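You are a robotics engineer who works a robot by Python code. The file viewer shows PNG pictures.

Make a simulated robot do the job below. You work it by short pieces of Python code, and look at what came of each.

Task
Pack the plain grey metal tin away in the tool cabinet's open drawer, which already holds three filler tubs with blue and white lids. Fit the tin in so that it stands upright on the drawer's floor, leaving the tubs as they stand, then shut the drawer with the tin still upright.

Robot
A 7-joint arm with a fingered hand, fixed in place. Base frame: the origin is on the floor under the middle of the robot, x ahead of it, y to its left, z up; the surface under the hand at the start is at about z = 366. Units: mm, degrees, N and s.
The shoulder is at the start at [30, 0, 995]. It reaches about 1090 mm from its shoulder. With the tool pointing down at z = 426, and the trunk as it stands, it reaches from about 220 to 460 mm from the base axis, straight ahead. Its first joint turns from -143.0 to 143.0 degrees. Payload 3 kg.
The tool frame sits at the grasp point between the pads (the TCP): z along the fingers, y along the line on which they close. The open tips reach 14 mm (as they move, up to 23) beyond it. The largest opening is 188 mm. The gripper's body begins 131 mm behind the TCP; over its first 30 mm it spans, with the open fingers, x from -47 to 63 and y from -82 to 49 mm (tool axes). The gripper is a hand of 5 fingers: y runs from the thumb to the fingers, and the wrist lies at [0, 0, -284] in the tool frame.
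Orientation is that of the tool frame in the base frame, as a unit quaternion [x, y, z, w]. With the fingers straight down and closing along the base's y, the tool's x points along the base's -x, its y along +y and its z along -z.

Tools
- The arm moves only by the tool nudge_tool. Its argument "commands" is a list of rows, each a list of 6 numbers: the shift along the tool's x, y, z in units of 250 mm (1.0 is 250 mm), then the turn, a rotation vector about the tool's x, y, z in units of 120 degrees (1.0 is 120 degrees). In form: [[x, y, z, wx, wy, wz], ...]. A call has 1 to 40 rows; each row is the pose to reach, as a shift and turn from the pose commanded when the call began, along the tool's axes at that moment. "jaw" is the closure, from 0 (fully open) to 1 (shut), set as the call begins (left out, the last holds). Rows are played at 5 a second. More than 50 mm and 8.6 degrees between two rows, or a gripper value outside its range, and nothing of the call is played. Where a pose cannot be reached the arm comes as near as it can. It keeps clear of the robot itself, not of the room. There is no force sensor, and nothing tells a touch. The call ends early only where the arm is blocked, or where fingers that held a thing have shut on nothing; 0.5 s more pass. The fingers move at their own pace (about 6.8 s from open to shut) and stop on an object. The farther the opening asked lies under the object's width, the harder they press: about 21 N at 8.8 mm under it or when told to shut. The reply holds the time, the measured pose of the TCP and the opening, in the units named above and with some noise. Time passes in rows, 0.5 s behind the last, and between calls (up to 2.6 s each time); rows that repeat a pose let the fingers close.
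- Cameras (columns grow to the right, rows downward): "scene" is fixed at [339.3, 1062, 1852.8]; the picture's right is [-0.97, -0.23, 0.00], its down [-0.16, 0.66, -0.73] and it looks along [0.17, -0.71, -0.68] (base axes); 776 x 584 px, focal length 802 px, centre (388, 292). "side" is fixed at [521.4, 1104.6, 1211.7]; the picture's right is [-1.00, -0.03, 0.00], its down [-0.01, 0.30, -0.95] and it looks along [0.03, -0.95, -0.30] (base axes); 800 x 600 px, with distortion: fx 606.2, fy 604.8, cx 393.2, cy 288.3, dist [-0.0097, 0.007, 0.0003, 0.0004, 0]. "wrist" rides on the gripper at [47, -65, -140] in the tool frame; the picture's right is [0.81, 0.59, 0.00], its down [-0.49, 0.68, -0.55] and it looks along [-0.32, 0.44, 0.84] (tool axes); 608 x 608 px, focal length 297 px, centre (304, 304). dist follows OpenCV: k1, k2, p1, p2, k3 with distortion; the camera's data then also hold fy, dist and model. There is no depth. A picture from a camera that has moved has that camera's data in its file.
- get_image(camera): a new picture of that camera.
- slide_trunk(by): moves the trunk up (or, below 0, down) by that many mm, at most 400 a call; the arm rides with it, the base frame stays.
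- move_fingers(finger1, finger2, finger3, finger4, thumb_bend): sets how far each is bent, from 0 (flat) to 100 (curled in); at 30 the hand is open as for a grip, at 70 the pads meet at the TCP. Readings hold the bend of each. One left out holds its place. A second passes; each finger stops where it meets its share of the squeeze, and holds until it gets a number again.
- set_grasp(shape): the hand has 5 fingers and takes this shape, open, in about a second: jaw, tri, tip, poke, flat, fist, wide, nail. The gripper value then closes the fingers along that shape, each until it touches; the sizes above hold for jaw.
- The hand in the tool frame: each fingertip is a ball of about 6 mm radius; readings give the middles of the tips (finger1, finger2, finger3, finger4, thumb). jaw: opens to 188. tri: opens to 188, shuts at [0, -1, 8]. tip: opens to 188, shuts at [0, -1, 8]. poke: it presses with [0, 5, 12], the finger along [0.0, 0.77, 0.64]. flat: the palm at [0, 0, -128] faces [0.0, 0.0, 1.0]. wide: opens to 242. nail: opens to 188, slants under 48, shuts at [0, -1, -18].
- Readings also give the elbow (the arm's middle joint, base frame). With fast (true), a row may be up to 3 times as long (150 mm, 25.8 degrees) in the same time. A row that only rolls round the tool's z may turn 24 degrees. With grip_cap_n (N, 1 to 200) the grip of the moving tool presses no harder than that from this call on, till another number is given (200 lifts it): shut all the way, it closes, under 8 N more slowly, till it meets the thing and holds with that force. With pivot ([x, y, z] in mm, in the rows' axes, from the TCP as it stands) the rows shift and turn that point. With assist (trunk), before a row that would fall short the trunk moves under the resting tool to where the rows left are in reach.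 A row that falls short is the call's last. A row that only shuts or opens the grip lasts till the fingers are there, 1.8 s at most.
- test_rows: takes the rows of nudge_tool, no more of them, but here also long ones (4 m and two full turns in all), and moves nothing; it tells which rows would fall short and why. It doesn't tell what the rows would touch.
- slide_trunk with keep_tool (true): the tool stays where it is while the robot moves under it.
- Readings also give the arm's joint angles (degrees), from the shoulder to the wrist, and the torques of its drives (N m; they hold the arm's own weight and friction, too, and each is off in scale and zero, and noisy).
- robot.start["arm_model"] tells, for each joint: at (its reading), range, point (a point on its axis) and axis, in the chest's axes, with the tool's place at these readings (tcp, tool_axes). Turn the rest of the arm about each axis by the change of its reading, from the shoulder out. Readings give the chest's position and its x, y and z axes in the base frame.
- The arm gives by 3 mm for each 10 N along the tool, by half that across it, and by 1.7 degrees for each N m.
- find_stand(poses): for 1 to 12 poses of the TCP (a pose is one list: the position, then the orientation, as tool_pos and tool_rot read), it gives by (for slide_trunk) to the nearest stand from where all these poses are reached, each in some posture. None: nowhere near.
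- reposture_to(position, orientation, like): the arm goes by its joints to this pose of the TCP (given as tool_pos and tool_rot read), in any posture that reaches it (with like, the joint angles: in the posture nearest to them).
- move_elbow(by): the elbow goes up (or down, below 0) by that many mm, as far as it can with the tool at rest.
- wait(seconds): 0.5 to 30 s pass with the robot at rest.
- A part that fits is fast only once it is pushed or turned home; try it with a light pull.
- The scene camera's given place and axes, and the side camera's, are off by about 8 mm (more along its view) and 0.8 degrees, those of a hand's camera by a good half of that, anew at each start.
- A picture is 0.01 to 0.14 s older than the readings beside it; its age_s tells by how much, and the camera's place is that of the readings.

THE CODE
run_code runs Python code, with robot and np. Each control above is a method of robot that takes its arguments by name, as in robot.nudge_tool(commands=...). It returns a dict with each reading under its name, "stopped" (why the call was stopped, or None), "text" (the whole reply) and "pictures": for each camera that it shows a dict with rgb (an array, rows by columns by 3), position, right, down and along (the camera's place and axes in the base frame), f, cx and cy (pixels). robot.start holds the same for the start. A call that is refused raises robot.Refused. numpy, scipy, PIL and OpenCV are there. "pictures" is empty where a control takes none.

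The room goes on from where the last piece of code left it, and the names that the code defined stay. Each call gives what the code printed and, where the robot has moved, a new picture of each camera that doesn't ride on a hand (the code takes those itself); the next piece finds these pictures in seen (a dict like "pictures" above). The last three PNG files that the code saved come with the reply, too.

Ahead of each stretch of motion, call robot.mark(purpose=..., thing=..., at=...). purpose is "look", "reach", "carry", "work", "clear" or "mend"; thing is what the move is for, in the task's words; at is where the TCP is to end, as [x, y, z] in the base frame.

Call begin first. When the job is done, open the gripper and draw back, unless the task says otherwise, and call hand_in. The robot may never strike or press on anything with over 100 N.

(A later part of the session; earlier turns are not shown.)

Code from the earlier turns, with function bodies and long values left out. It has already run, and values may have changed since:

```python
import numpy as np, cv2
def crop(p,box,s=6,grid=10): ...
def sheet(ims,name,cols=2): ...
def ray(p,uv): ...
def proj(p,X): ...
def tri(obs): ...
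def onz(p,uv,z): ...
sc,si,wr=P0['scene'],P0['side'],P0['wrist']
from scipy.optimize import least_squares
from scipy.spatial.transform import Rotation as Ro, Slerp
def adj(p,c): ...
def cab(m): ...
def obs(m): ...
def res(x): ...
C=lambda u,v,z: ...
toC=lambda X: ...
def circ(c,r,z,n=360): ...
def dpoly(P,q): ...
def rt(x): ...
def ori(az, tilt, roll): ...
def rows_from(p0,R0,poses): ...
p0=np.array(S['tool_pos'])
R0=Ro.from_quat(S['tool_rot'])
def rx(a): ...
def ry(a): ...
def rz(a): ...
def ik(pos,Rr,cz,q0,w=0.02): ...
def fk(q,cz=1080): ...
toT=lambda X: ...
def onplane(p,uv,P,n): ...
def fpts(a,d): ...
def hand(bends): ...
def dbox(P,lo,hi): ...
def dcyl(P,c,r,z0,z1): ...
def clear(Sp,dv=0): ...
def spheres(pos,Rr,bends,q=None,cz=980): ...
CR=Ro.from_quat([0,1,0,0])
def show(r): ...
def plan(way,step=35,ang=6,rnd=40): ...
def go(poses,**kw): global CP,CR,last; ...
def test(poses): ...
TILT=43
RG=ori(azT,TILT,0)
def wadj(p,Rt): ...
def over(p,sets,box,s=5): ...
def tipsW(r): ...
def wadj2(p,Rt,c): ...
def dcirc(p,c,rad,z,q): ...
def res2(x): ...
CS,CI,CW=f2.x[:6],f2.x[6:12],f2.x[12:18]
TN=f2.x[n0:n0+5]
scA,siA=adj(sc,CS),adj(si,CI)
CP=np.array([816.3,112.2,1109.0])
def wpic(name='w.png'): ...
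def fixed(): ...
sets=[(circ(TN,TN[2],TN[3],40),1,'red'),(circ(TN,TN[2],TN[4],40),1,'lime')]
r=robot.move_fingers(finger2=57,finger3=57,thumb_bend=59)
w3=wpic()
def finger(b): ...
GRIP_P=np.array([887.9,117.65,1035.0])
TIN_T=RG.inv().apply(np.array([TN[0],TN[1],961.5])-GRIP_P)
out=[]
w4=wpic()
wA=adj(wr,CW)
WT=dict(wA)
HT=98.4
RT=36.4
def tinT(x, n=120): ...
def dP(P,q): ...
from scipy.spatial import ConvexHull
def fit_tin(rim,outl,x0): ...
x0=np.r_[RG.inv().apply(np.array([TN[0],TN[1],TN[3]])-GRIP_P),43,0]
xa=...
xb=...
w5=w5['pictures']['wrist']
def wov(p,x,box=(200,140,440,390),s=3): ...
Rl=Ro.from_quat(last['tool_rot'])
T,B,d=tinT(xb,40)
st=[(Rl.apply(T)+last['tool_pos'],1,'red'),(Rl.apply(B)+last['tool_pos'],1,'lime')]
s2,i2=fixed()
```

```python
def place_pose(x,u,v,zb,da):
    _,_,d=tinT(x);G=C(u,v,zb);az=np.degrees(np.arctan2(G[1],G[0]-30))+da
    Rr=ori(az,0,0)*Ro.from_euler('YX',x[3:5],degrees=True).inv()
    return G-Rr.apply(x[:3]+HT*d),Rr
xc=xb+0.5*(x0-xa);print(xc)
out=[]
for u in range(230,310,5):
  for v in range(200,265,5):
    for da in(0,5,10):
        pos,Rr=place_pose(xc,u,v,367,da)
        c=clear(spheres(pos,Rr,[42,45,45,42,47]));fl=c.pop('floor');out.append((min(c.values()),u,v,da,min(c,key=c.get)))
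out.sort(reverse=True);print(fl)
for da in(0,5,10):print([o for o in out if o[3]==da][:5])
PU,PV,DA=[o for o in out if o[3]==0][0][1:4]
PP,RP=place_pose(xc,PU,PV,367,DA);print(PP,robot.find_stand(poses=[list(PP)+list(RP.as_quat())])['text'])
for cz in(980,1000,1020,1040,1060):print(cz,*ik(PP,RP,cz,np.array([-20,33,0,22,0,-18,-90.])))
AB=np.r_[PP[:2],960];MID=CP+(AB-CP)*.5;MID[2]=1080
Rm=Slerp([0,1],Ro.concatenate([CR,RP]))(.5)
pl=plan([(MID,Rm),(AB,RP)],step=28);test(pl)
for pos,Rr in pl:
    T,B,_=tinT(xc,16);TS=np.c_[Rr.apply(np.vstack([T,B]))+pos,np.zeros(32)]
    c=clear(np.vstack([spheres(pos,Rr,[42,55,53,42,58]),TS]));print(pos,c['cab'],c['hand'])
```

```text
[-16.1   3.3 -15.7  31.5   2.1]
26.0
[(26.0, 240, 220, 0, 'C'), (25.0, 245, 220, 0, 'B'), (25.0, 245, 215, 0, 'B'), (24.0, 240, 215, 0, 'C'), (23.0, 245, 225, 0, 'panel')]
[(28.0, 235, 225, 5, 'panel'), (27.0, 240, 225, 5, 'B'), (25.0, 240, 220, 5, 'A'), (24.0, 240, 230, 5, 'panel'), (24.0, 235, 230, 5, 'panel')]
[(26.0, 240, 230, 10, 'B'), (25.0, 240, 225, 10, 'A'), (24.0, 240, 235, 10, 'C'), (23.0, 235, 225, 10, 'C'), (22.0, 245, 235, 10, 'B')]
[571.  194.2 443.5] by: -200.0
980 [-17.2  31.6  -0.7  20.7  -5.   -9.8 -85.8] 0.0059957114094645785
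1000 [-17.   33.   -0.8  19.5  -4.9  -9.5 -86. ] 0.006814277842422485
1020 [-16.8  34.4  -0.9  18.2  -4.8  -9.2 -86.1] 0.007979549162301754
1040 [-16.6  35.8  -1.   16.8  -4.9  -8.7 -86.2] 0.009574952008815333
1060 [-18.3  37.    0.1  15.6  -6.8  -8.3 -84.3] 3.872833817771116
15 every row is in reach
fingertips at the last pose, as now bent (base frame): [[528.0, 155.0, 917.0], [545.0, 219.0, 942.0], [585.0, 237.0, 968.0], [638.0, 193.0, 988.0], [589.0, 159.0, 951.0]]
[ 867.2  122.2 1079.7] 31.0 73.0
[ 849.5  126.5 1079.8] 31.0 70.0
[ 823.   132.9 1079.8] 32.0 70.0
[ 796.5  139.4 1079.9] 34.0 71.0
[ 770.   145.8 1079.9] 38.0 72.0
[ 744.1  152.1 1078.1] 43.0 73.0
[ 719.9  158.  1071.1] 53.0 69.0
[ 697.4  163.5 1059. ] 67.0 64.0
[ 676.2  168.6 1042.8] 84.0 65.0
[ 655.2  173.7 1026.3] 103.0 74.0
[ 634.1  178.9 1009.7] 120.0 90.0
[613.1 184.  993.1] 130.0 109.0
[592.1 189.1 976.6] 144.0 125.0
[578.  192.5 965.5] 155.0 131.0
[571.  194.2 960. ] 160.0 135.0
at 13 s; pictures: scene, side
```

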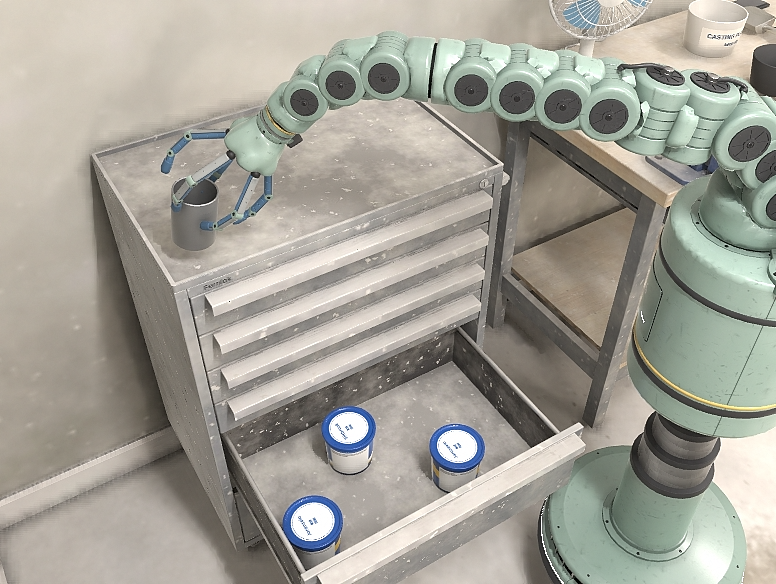

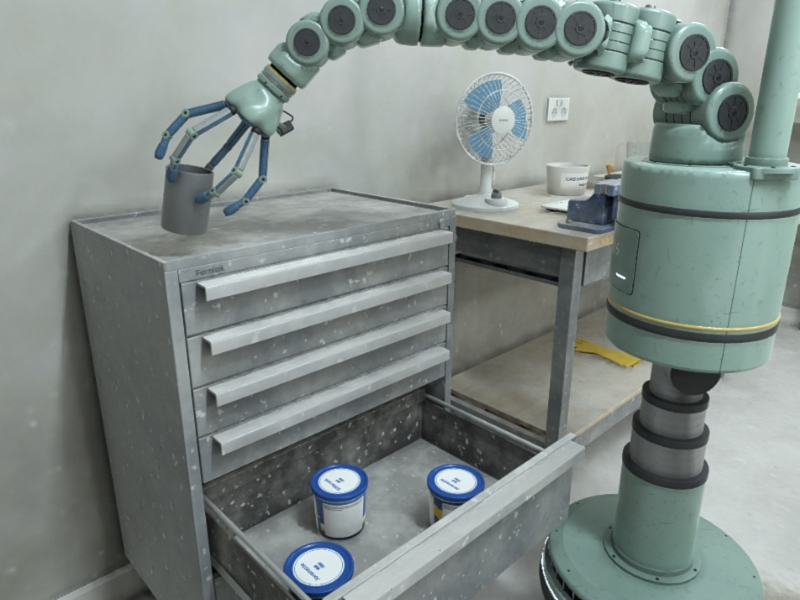

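```python
PU,PV,DA=243,222,3
PP,RP=place_pose(xc,PU,PV,367,DA)
AB=np.r_[PP[:2],940];MID=CP+(AB-CP)*.5;MID[2]=1080;Rm=Slerp([0,1],Ro.concatenate([CR,RP]))(.6)
pl=plan([(MID,Rm),(AB,RP),(np.r_[PP[:2],810],RP)],step=28,rnd=60)
robot.mark(purpose='carry',thing='grey metal tin',at=PP.tolist())
if test(pl):
    go(pl)
    if last['stopped'] is None and np.linalg.norm(np.array(last['tool_pos'])-CP)<8:
        z0=last['chest position'][2];last=robot.slide_trunk(by=-200);CP=CP+[0,0,last['chest position'][2]-z0];show(last)
w6=wpic();sheet([wov(w6,xb,s=4)],'a.png',1)
```

```text
20 every row is in reach
fingertips at the last pose, as now bent (base frame): [[527.0, 152.0, 767.0], [540.0, 217.0, 792.0], [580.0, 237.0, 818.0], [635.0, 195.0, 838.0], [588.0, 159.0, 801.0]]
stopped None
  t 17.0
  tool_pos [567.3, 191.4, 810.5]
  tool_rot [-0.188, 0.944, 0.071, 0.261]
  opening 54.6
  bend [42.0, 55.0, 53.0, 42.0, 58.0]
  fingertips [[68.3, -22.7, 8.2], [23.7, 32.9, 8.2], [-27.8, 37.4, 9.4], [-67.5, -21.7, 8.1], [0.4, -37.3, 9.0]]
  joint angles [-21.3, 21.5, 7.3, 27.3, -9.9, -8.1, -96.0]
  joint torques [-0.33, -17.74, -1.46, -5.03, -0.05, -2.15, -0.15]
  chest position [-0.5, -0.4, 1186.6]
  err [-0.4 -1.9  0.5] [-0.1  0.1  0.1]
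stopped None
  t 19.3
  tool_pos [568.5, 193.0, 796.4]
  tool_rot [-0.188, 0.944, 0.071, 0.261]
  opening 54.6
  bend [42.0, 55.0, 53.0, 42.0, 58.0]
  fingertips [[68.3, -22.7, 8.2], [23.7, 32.9, 8.2], [-27.8, 37.4, 9.4], [-67.5, -21.7, 8.1], [0.4, -37.3, 9.0]]
  joint angles [-21.8, 22.4, 7.6, 26.8, -10.7, -8.4, -95.3]
  joint torques [-0.28, -17.53, -1.19, -4.38, -0.16, -2.29, -0.12]
  chest position [-0.5, -0.4, 1186.5]
  err [  0.8  -0.3 -13.5] [-0.1  0.1  0.1]
at 19 s; pictures: scene, side, w.png, a.png
```

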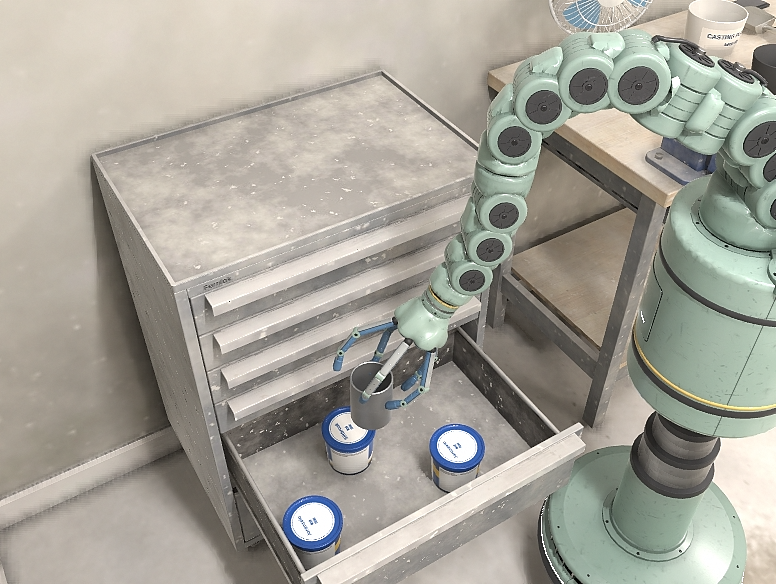

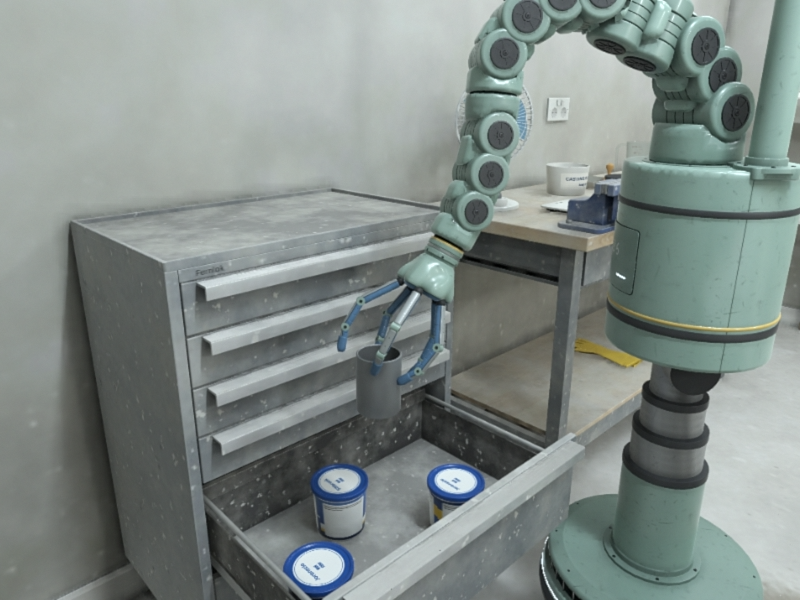

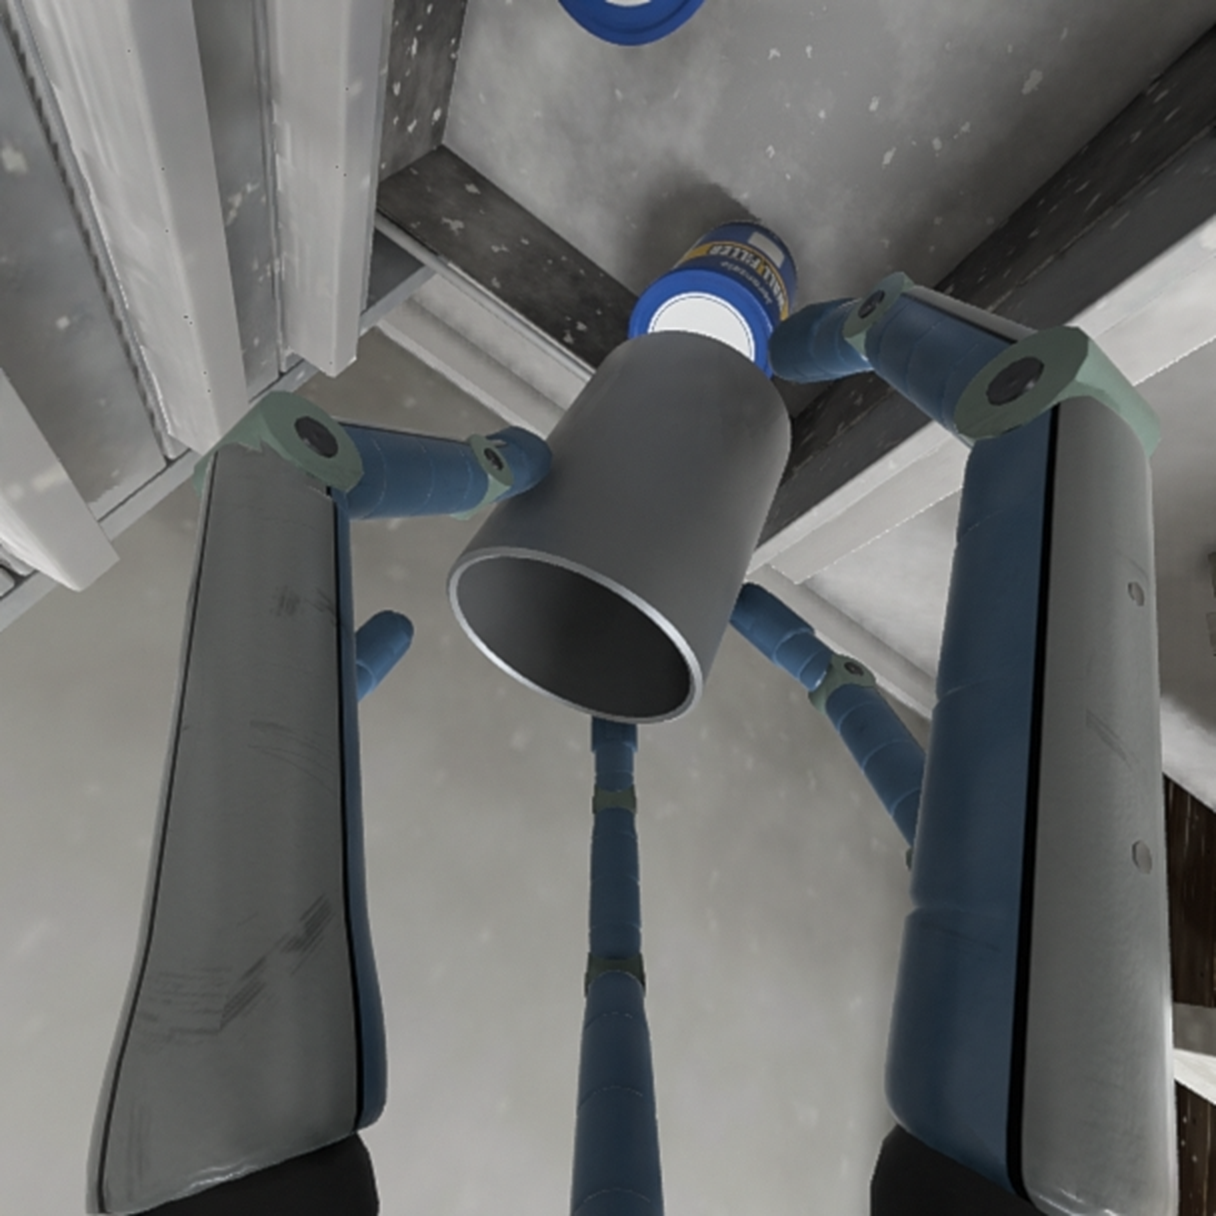

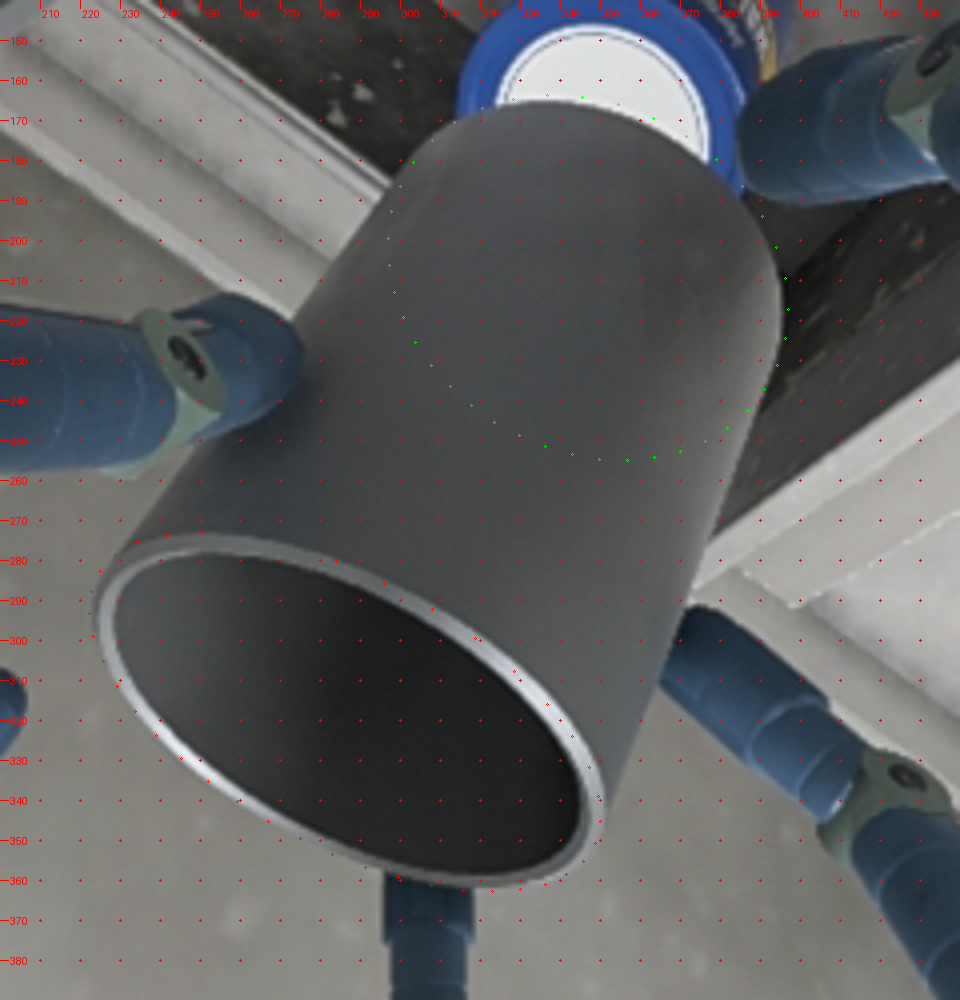

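```python
print(last['text'])
CP=np.array(last['tool_pos'])
test(plan([(PP,RP)],step=30))
```

```text
t: 19.3
tool_pos: [568.5, 193.0, 796.4]
tool_rot: [-0.188, 0.944, 0.071, 0.261]
opening: 54.6
shape: fingers
bend: [42.0, 55.0, 53.0, 42.0, 58.0]
fingertips: [[68.3, -22.7, 8.2], [23.7, 32.9, 8.2], [-27.8, 37.4, 9.4], [-67.5, -21.7, 8.1], [0.4, -37.3, 9.0]]
joint angles: [-21.8, 22.4, 7.6, 26.8, -10.7, -8.4, -95.3]
joint torques: [-0.28, -17.53, -1.19, -4.38, -0.16, -2.29, -0.12]
elbow: [393.8, 90.9, 1267.6]
out of reach, approached as far as the arm can: row 1
trunk travel left (down, up): [-210.0, 280.0]
chest position: [-0.5, -0.4, 1186.5]
chest axes: [[1.0, 0.0, -0.0001], [0.0, 1.0, 0.0], [0.0001, 0.0, 1.0]]
14 would fall short: row 9, 10, 11, 12, 13, 14 (row 9: joint 2 at its end (1 is at the shoulder); short by 8.0 mm and 0.0 degrees; the last pose is in reach with the trunk moved by -150.0 mm; with assist the robot looks for a place from which the rows are in reach)
fingertips at the last pose, as now bent (base frame): [[525.0, 152.0, 400.0], [538.0, 216.0, 425.0], [578.0, 236.0, 451.0], [633.0, 195.0, 471.0], [586.0, 159.0, 434.0]]
at 19 s; pictures: scene, side
```

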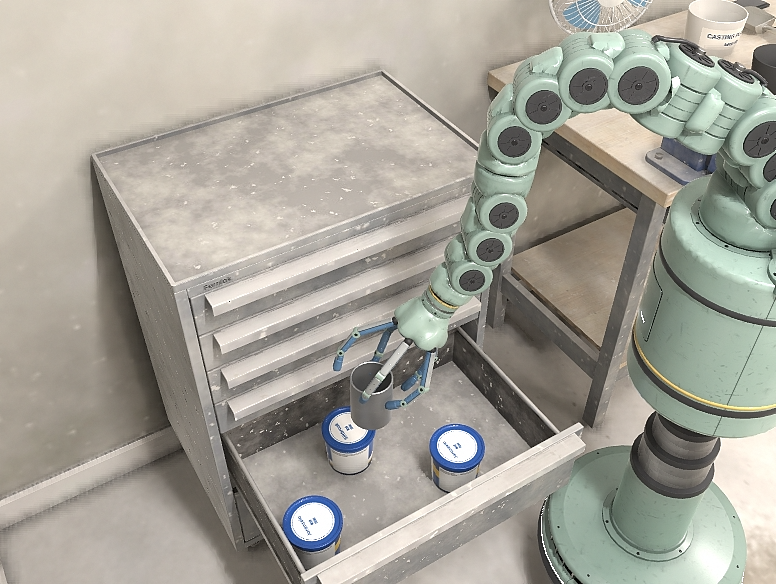

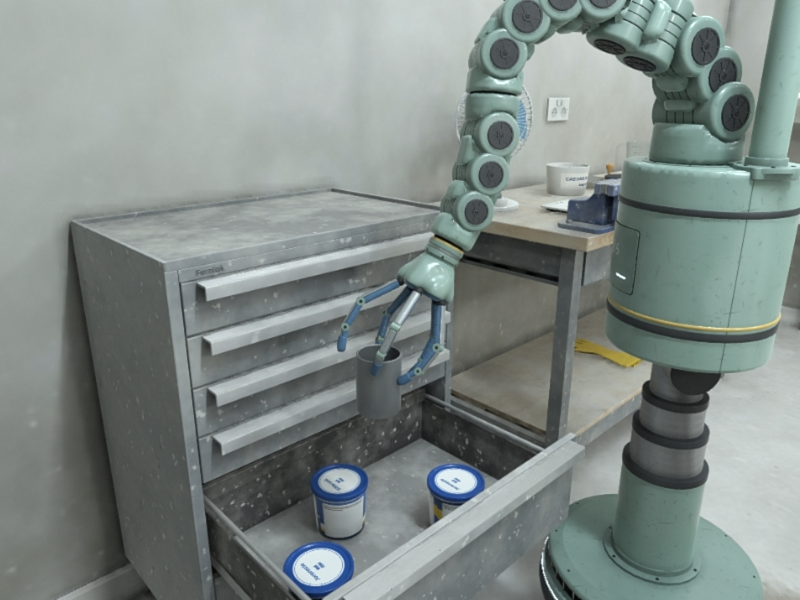

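```python
robot.mark(purpose='carry',thing='grey metal tin',at=PP.tolist())
last=robot.slide_trunk(by=-185,keep_tool=True);print(last['text'])
```

```text
t: 21.2
tool_pos: [568.9, 193.0, 796.7]
tool_rot: [-0.188, 0.944, 0.071, 0.261]
opening: 54.6
shape: fingers
bend: [42.0, 55.0, 53.0, 42.0, 58.0]
fingertips: [[68.3, -22.7, 8.2], [23.7, 32.9, 8.2], [-27.8, 37.4, 9.4], [-67.5, -21.7, 8.1], [0.4, -37.3, 9.0]]
joint angles: [-21.7, 22.3, 7.5, 26.8, -10.7, -8.3, -95.3]
joint torques: [-0.45, -17.08, -1.43, -4.45, -0.13, -2.25, -0.07]
elbow: [394.1, 91.2, 1269.3]
out of reach, approached as far as the arm can: row 1
trunk travel left (down, up): [-210.0, 280.0]
chest position: [-0.5, -0.5, 1186.5]
chest axes: [[1.0, 0.0, -0.0001], [0.0, 1.0, 0.0], [0.0001, 0.0, 1.0]]
at 21 s; pictures: scene, side
```

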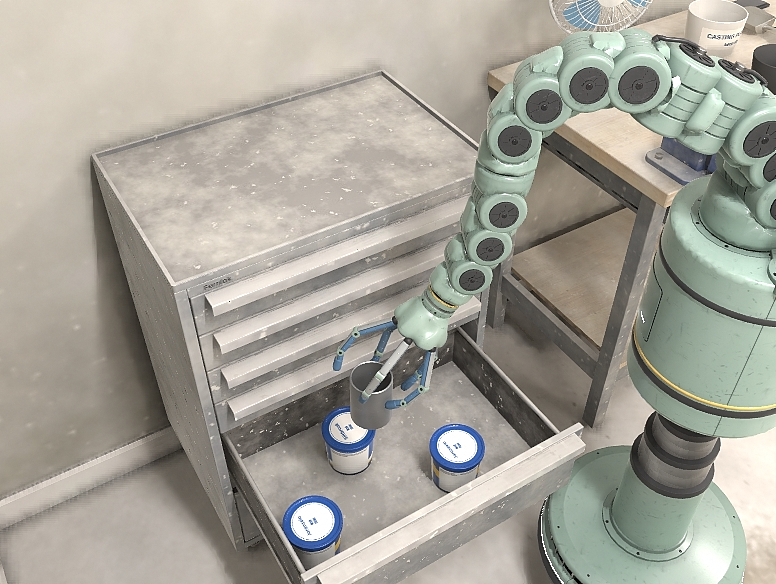

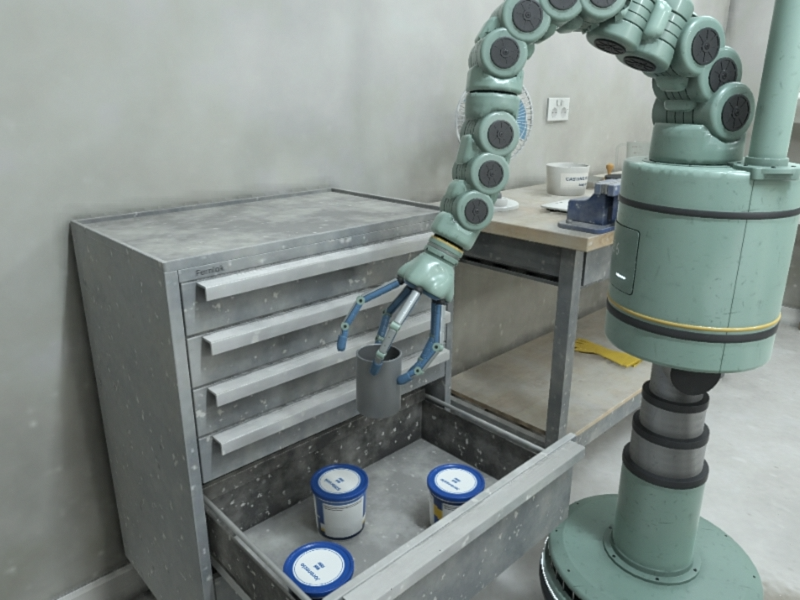

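```python
CP=np.array(last['tool_pos'])
robot.mark(purpose='carry',thing='grey metal tin',at=PP.tolist())
pl=plan([(PP+[0,0,30],RP)],step=24)
go(pl,assist='trunk');print(last['text'])
w7=wpic()
```

```text
stopped None
  t 24.3
  tool_pos [566.2, 191.6, 567.1]
  tool_rot [-0.188, 0.944, 0.071, 0.261]
  opening 54.6
  bend [42.0, 55.0, 53.0, 42.0, 58.0]
  fingertips [[68.3, -22.7, 8.2], [23.7, 32.9, 8.2], [-27.8, 37.4, 9.4], [-67.5, -21.7, 8.1], [0.4, -37.3, 9.0]]
  joint angles [-17.1, 37.4, 0.3, 15.3, -12.8, -8.3, -82.8]
  joint torques [0.09, -16.69, -1.28, -4.91, -0.12, -2.45, -0.05]
  chest position [-0.5, 1.2, 1185.8]
  err [-1.5 -1.7 93.6] [-0.1  0.1  0.1]
t: 24.3
tool_pos: [566.2, 191.6, 567.1]
tool_rot: [-0.188, 0.944, 0.071, 0.261]
opening: 54.6
shape: fingers
bend: [42.0, 55.0, 53.0, 42.0, 58.0]
fingertips: [[68.3, -22.7, 8.2], [23.7, 32.9, 8.2], [-27.8, 37.4, 9.4], [-67.5, -21.7, 8.1], [0.4, -37.3, 9.0]]
joint angles: [-17.1, 37.4, 0.3, 15.3, -12.8, -8.3, -82.8]
joint torques: [0.09, -16.69, -1.28, -4.91, -0.12, -2.45, -0.05]
elbow: [386.9, 106.7, 1038.9]
out of reach, approached as far as the arm can: row 12 (row 12: joint 2 at its end (1 is at the shoulder); short by 25.0 mm and 0.0 degrees)
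joints allow a turn about the tool's z of: [260.0, -90.0]
moved under the tool (ahead, left, up): [0.0, 0.0, 0.0]
trunk travel left (down, up): [-210.0, 280.0]
chest position: [-0.5, 1.2, 1185.8]
chest axes: [[1.0, 0.0, -0.0002], [0.0, 1.0, 0.0], [0.0002, 0.0, 1.0]]
at 24 s; pictures: scene, side, w.png
```

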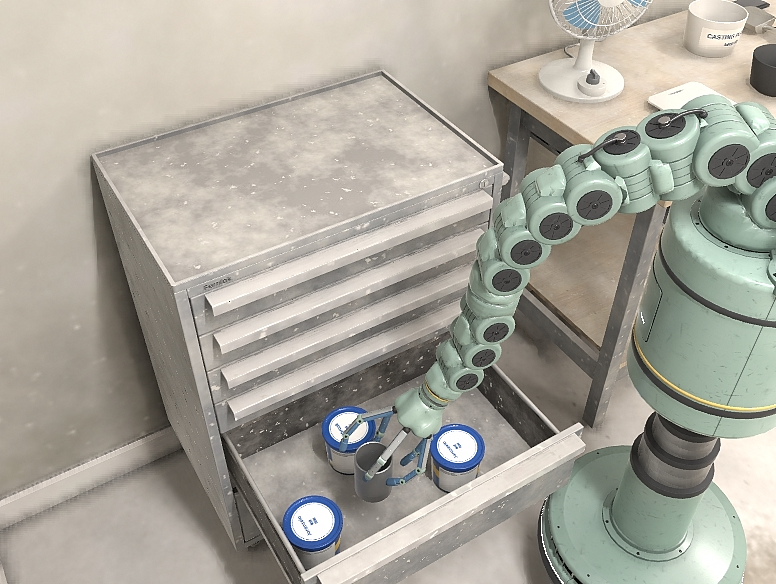

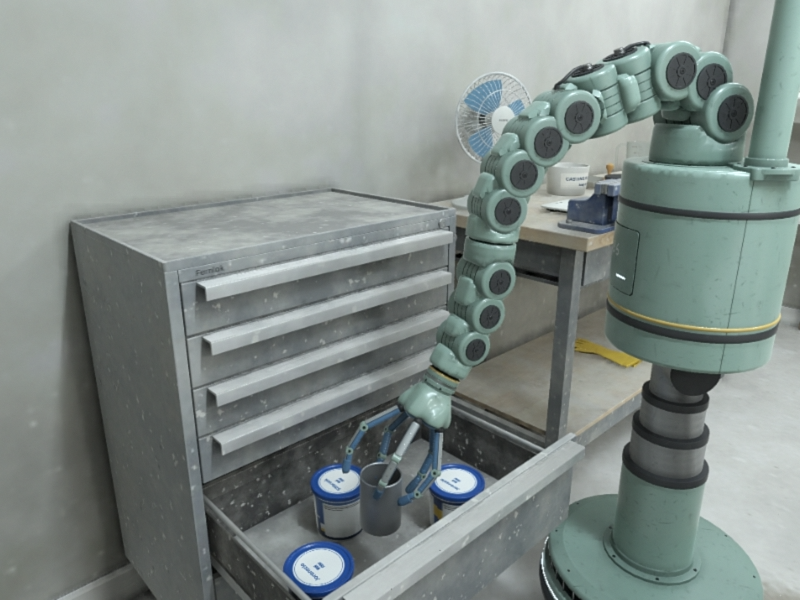

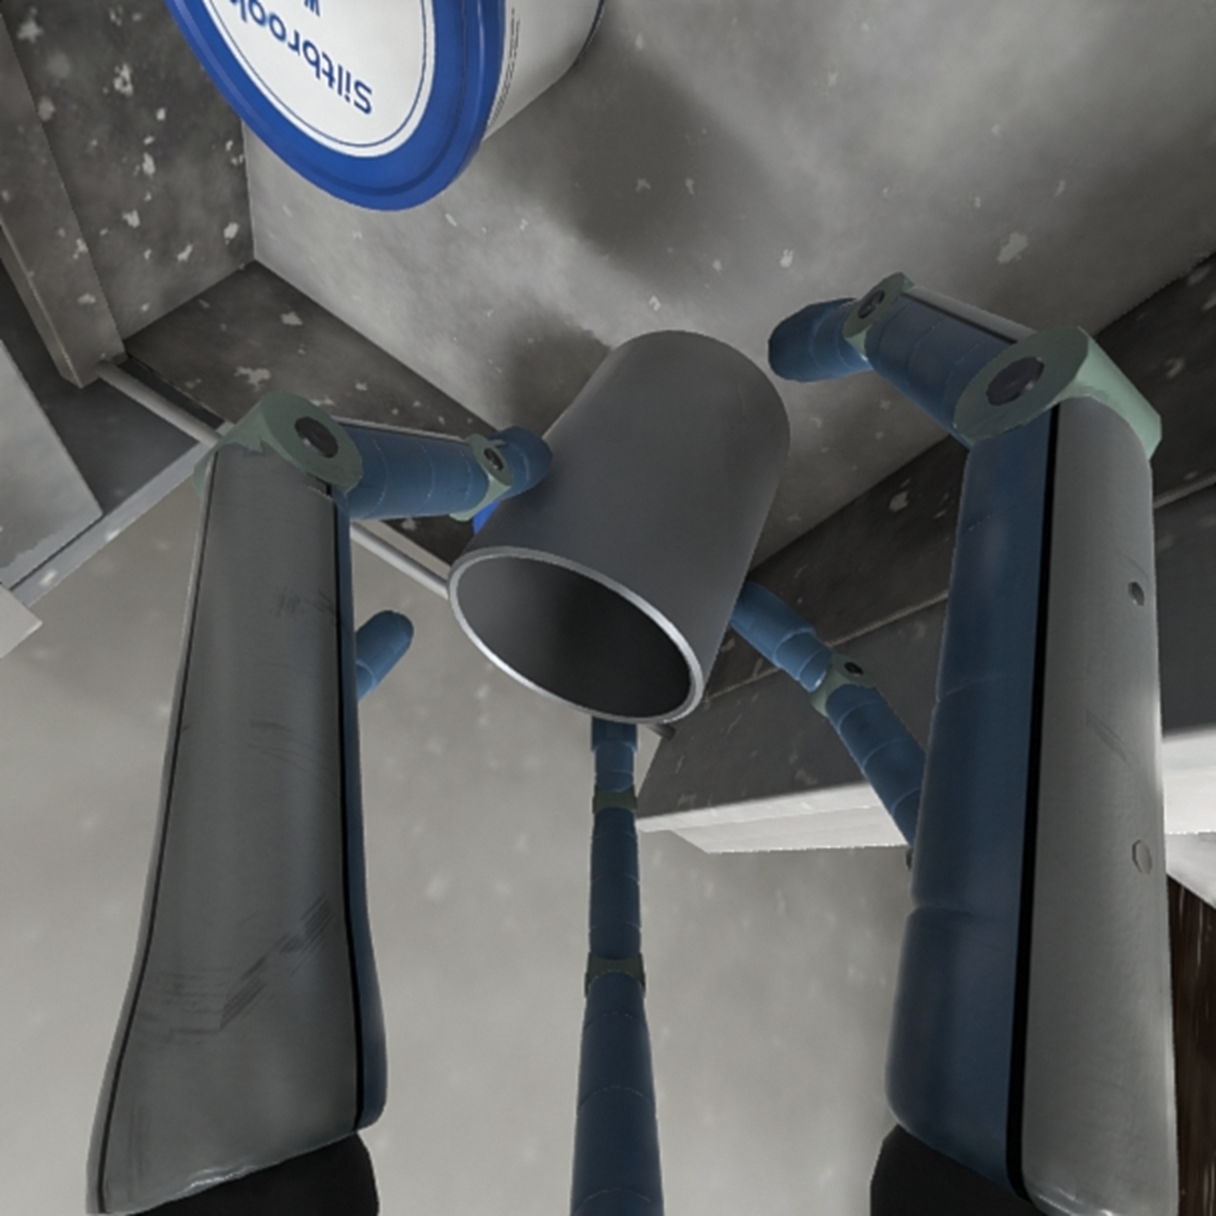

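```python
robot.mark(purpose='carry',thing='grey metal tin',at=PP.tolist())
last=robot.slide_trunk(by=-90);print(last['text'])
```

```text
t: 25.9
tool_pos: [566.3, 192.4, 478.2]
tool_rot: [-0.188, 0.944, 0.071, 0.261]
opening: 54.6
shape: fingers
bend: [42.0, 55.0, 53.0, 42.0, 58.0]
fingertips: [[68.3, -22.7, 8.2], [23.7, 32.9, 8.2], [-27.8, 37.4, 9.4], [-67.5, -21.7, 8.1], [0.4, -37.3, 9.0]]
joint angles: [-16.7, 37.3, 0.1, 15.3, -12.3, -8.3, -83.3]
joint torques: [0.0, -16.54, -1.05, -3.93, -0.12, -2.26, -0.08]
elbow: [386.9, 105.0, 950.1]
trunk travel left (down, up): [-120.0, 370.0]
chest position: [0.0, -0.3, 1095.3]
chest axes: [[1.0, 0.0, -0.0001], [0.0, 1.0, 0.0], [0.0001, 0.0, 1.0]]
at 26 s; pictures: scene, side
```

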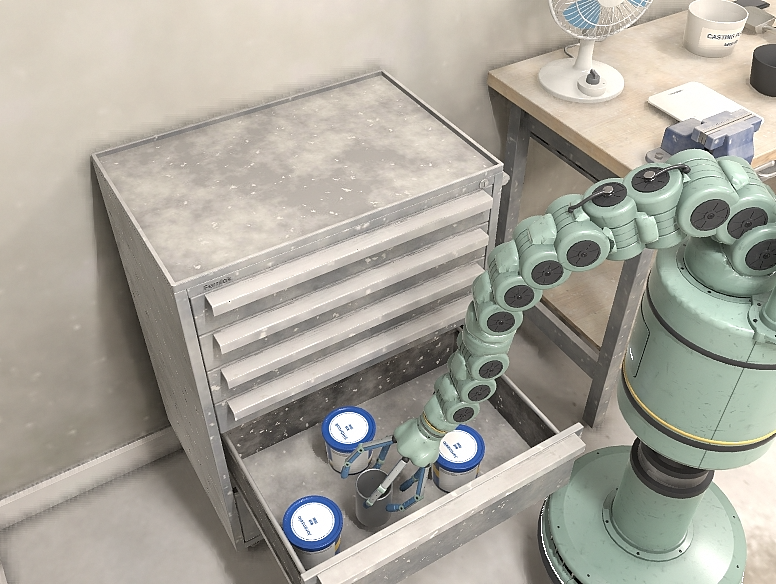

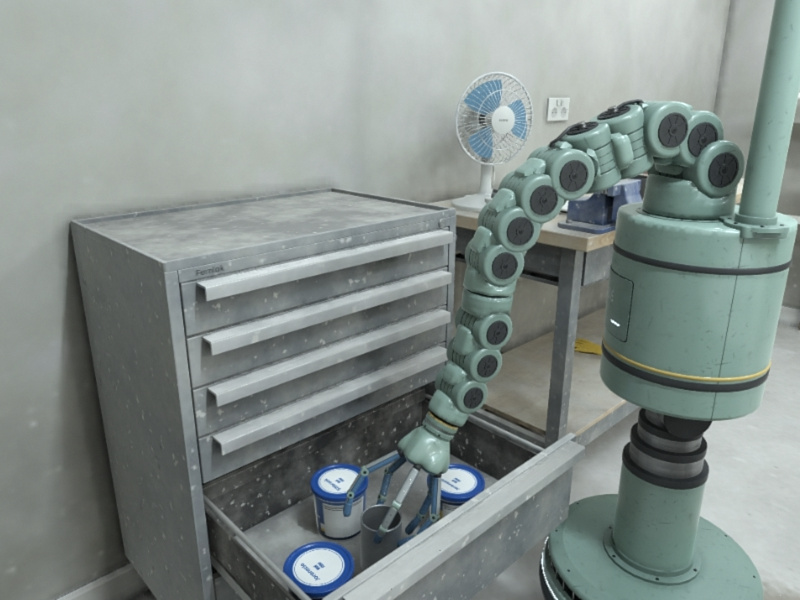

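```python
CP=np.array(last['tool_pos']);w8=wpic()
Rl=Ro.from_quat(last['tool_rot'])
a6,a7,a8=[wadj2(w,Rl,CW) for w in(w6,w7,w8)]
X,e=tri([(a6,(221.5,72)),(a7,(127.5,129.5))]);print('corner',toC(X),e,proj(a8,X))
for q in[(327.3,151.3),(393.5,129),(507,123)]:
    X=onz(a7,q,366);print(q,toC(X),proj(a6,X),proj(a8,X),proj(scA,X))
T,B,d=tinT(xc,40);print('bottom z',(Rl.apply(B)+CP)[:,2].min(),(Rl.apply(B)+CP)[:,2].max())
sheet([wov(w8,xb,s=3),crop(w6,(370,0,590,110),4)],'a.png',2)
```

```text
corner [ 35.2 -61.9 365.7] [0.2, 0.2] [[ 74.5 161. ]]
(327.3, 151.3) [191.9 181.9 366. ] [[386.4  75.8]] [[292.3 197.9]] [[344.2 517.3]]
(393.5, 129) [249.5 222.3 366. ] [[438.8  52.3]] [[366.4 179.4]] [[377.8 519.2]]
(507, 123) [305.5 289.6 366. ] [[518.7  40.4]] [[504.3 181.6]] [[418.1 531.4]]
bottom z 401.57731975536495 401.8062507930216
at 26 s; pictures: w.png, a.png
```

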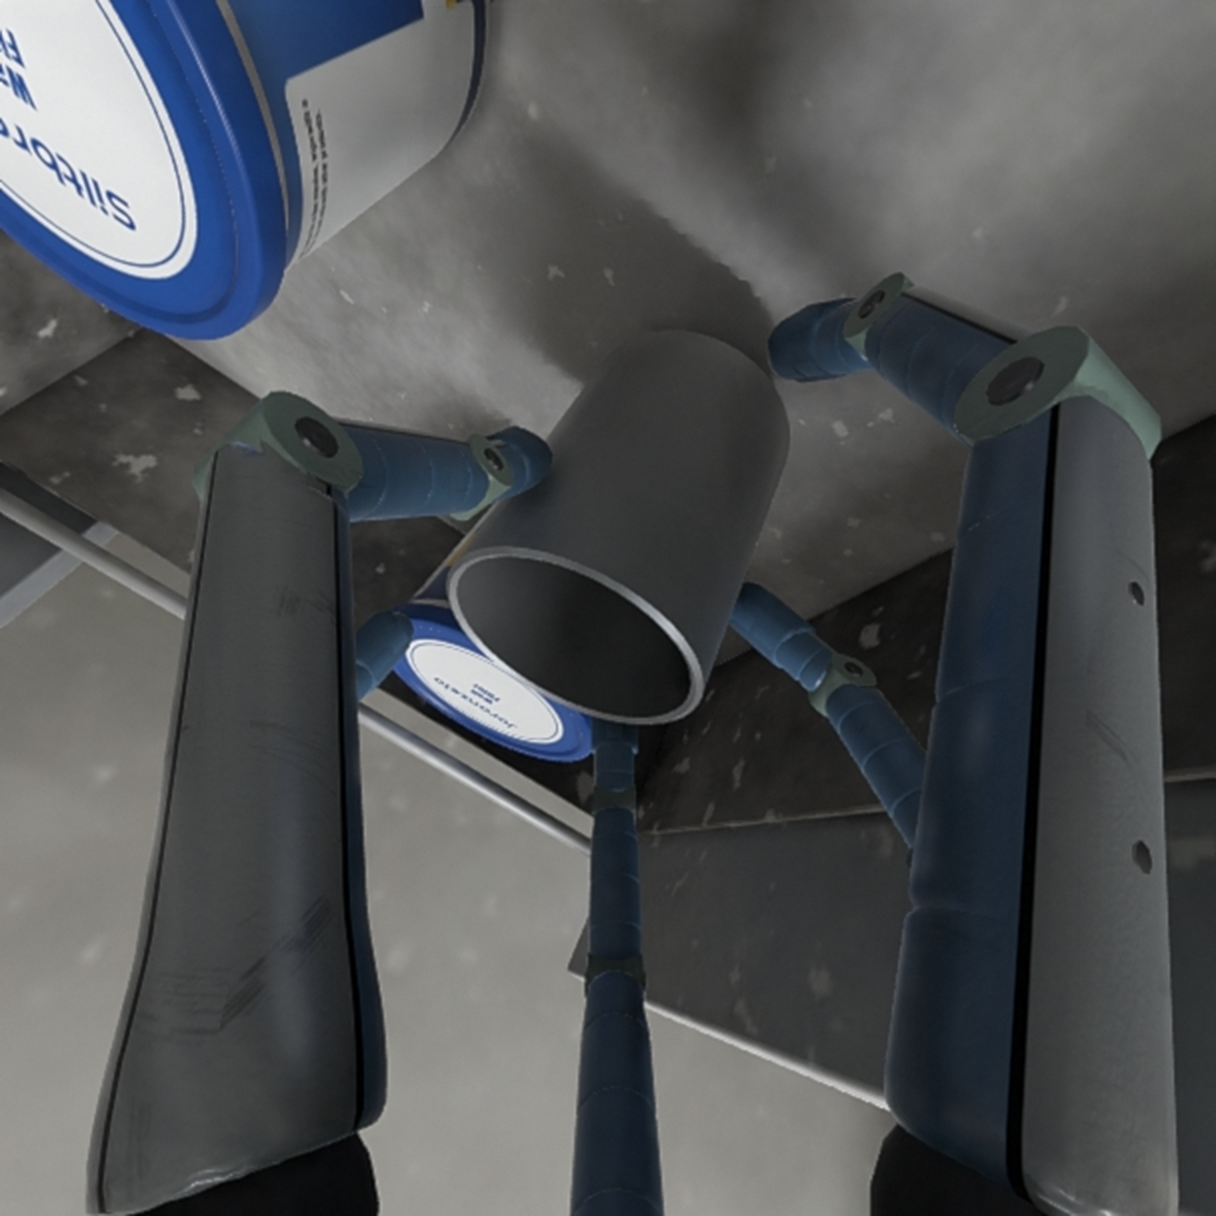

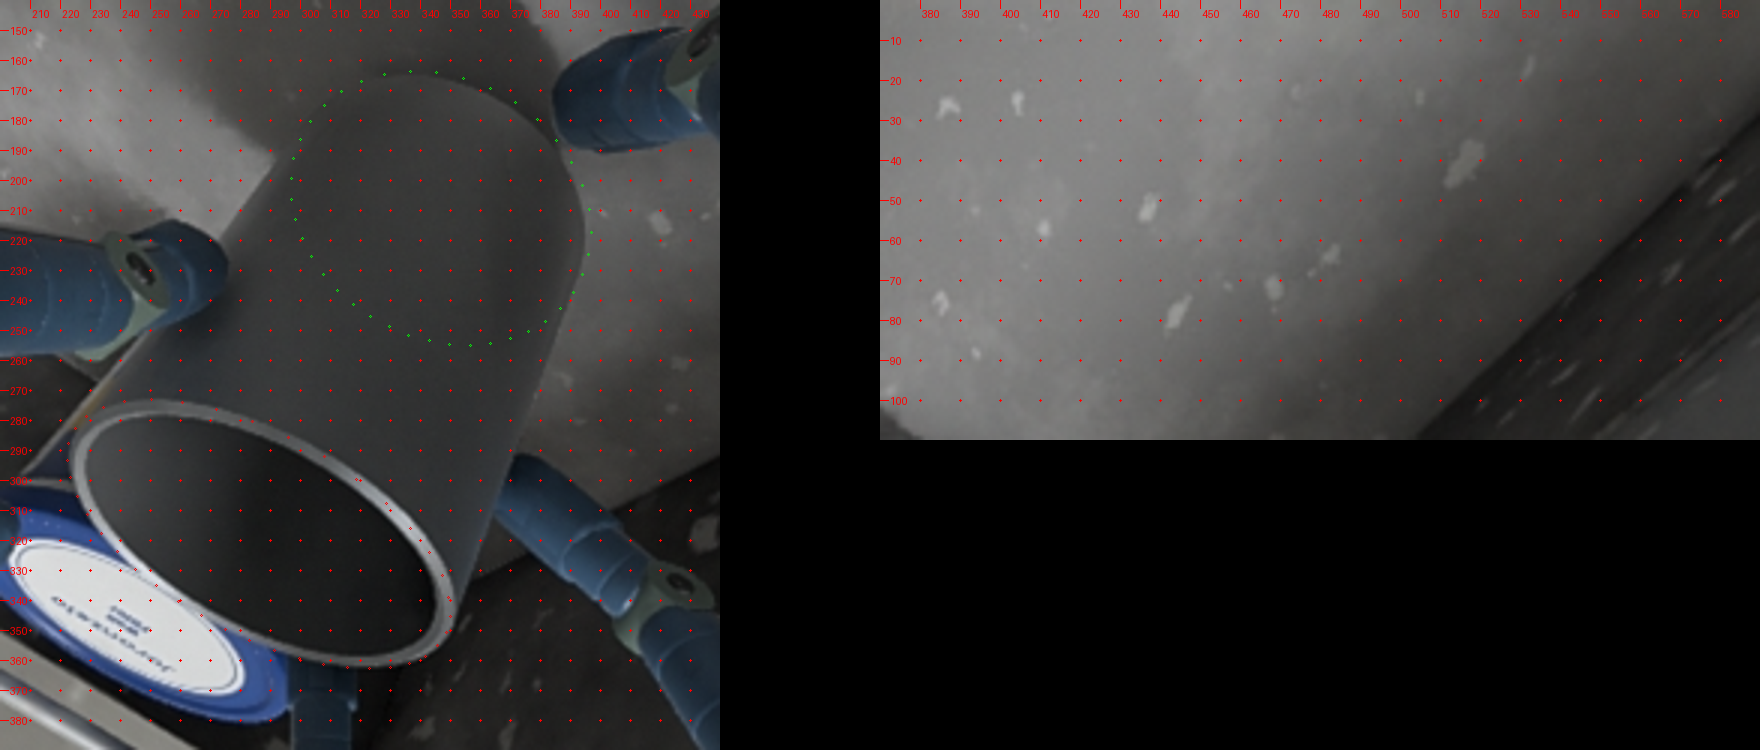

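```python
robot.mark(purpose='carry',thing='grey metal tin',at=(CP+[0,0,-35.5]).tolist())
last=robot.slide_trunk(by=-35.5);print(last['text'])
w9=wpic();s2,i2=fixed()
sheet([wov(w9,xb,s=3),crop(s2,(310,410,490,550),5),crop(i2,(320,430,500,590),4)],'a.png',2)
```

```text
t: 27.0
tool_pos: [566.9, 192.9, 444.9]
tool_rot: [-0.188, 0.944, 0.072, 0.261]
opening: 54.6
shape: fingers
bend: [42.0, 55.0, 53.0, 42.0, 58.0]
fingertips: [[68.3, -22.7, 8.2], [23.7, 32.9, 8.2], [-27.8, 37.4, 9.4], [-67.5, -21.7, 8.1], [0.4, -37.3, 9.0]]
joint angles: [-16.5, 37.4, -0.1, 15.3, -12.3, -8.3, -83.3]
joint torques: [-0.27, -5.81, -1.05, 2.67, -0.16, 1.92, -0.12]
elbow: [388.7, 105.2, 917.0]
trunk travel left (down, up): [-85.0, 405.0]
chest position: [0.4, 0.3, 1062.9]
chest axes: [[1.0, 0.0, 0.0002], [0.0, 1.0, 0.0001], [-0.0002, -0.0001, 1.0]]
at 27 s; pictures: scene, side, w.png, a.png
```

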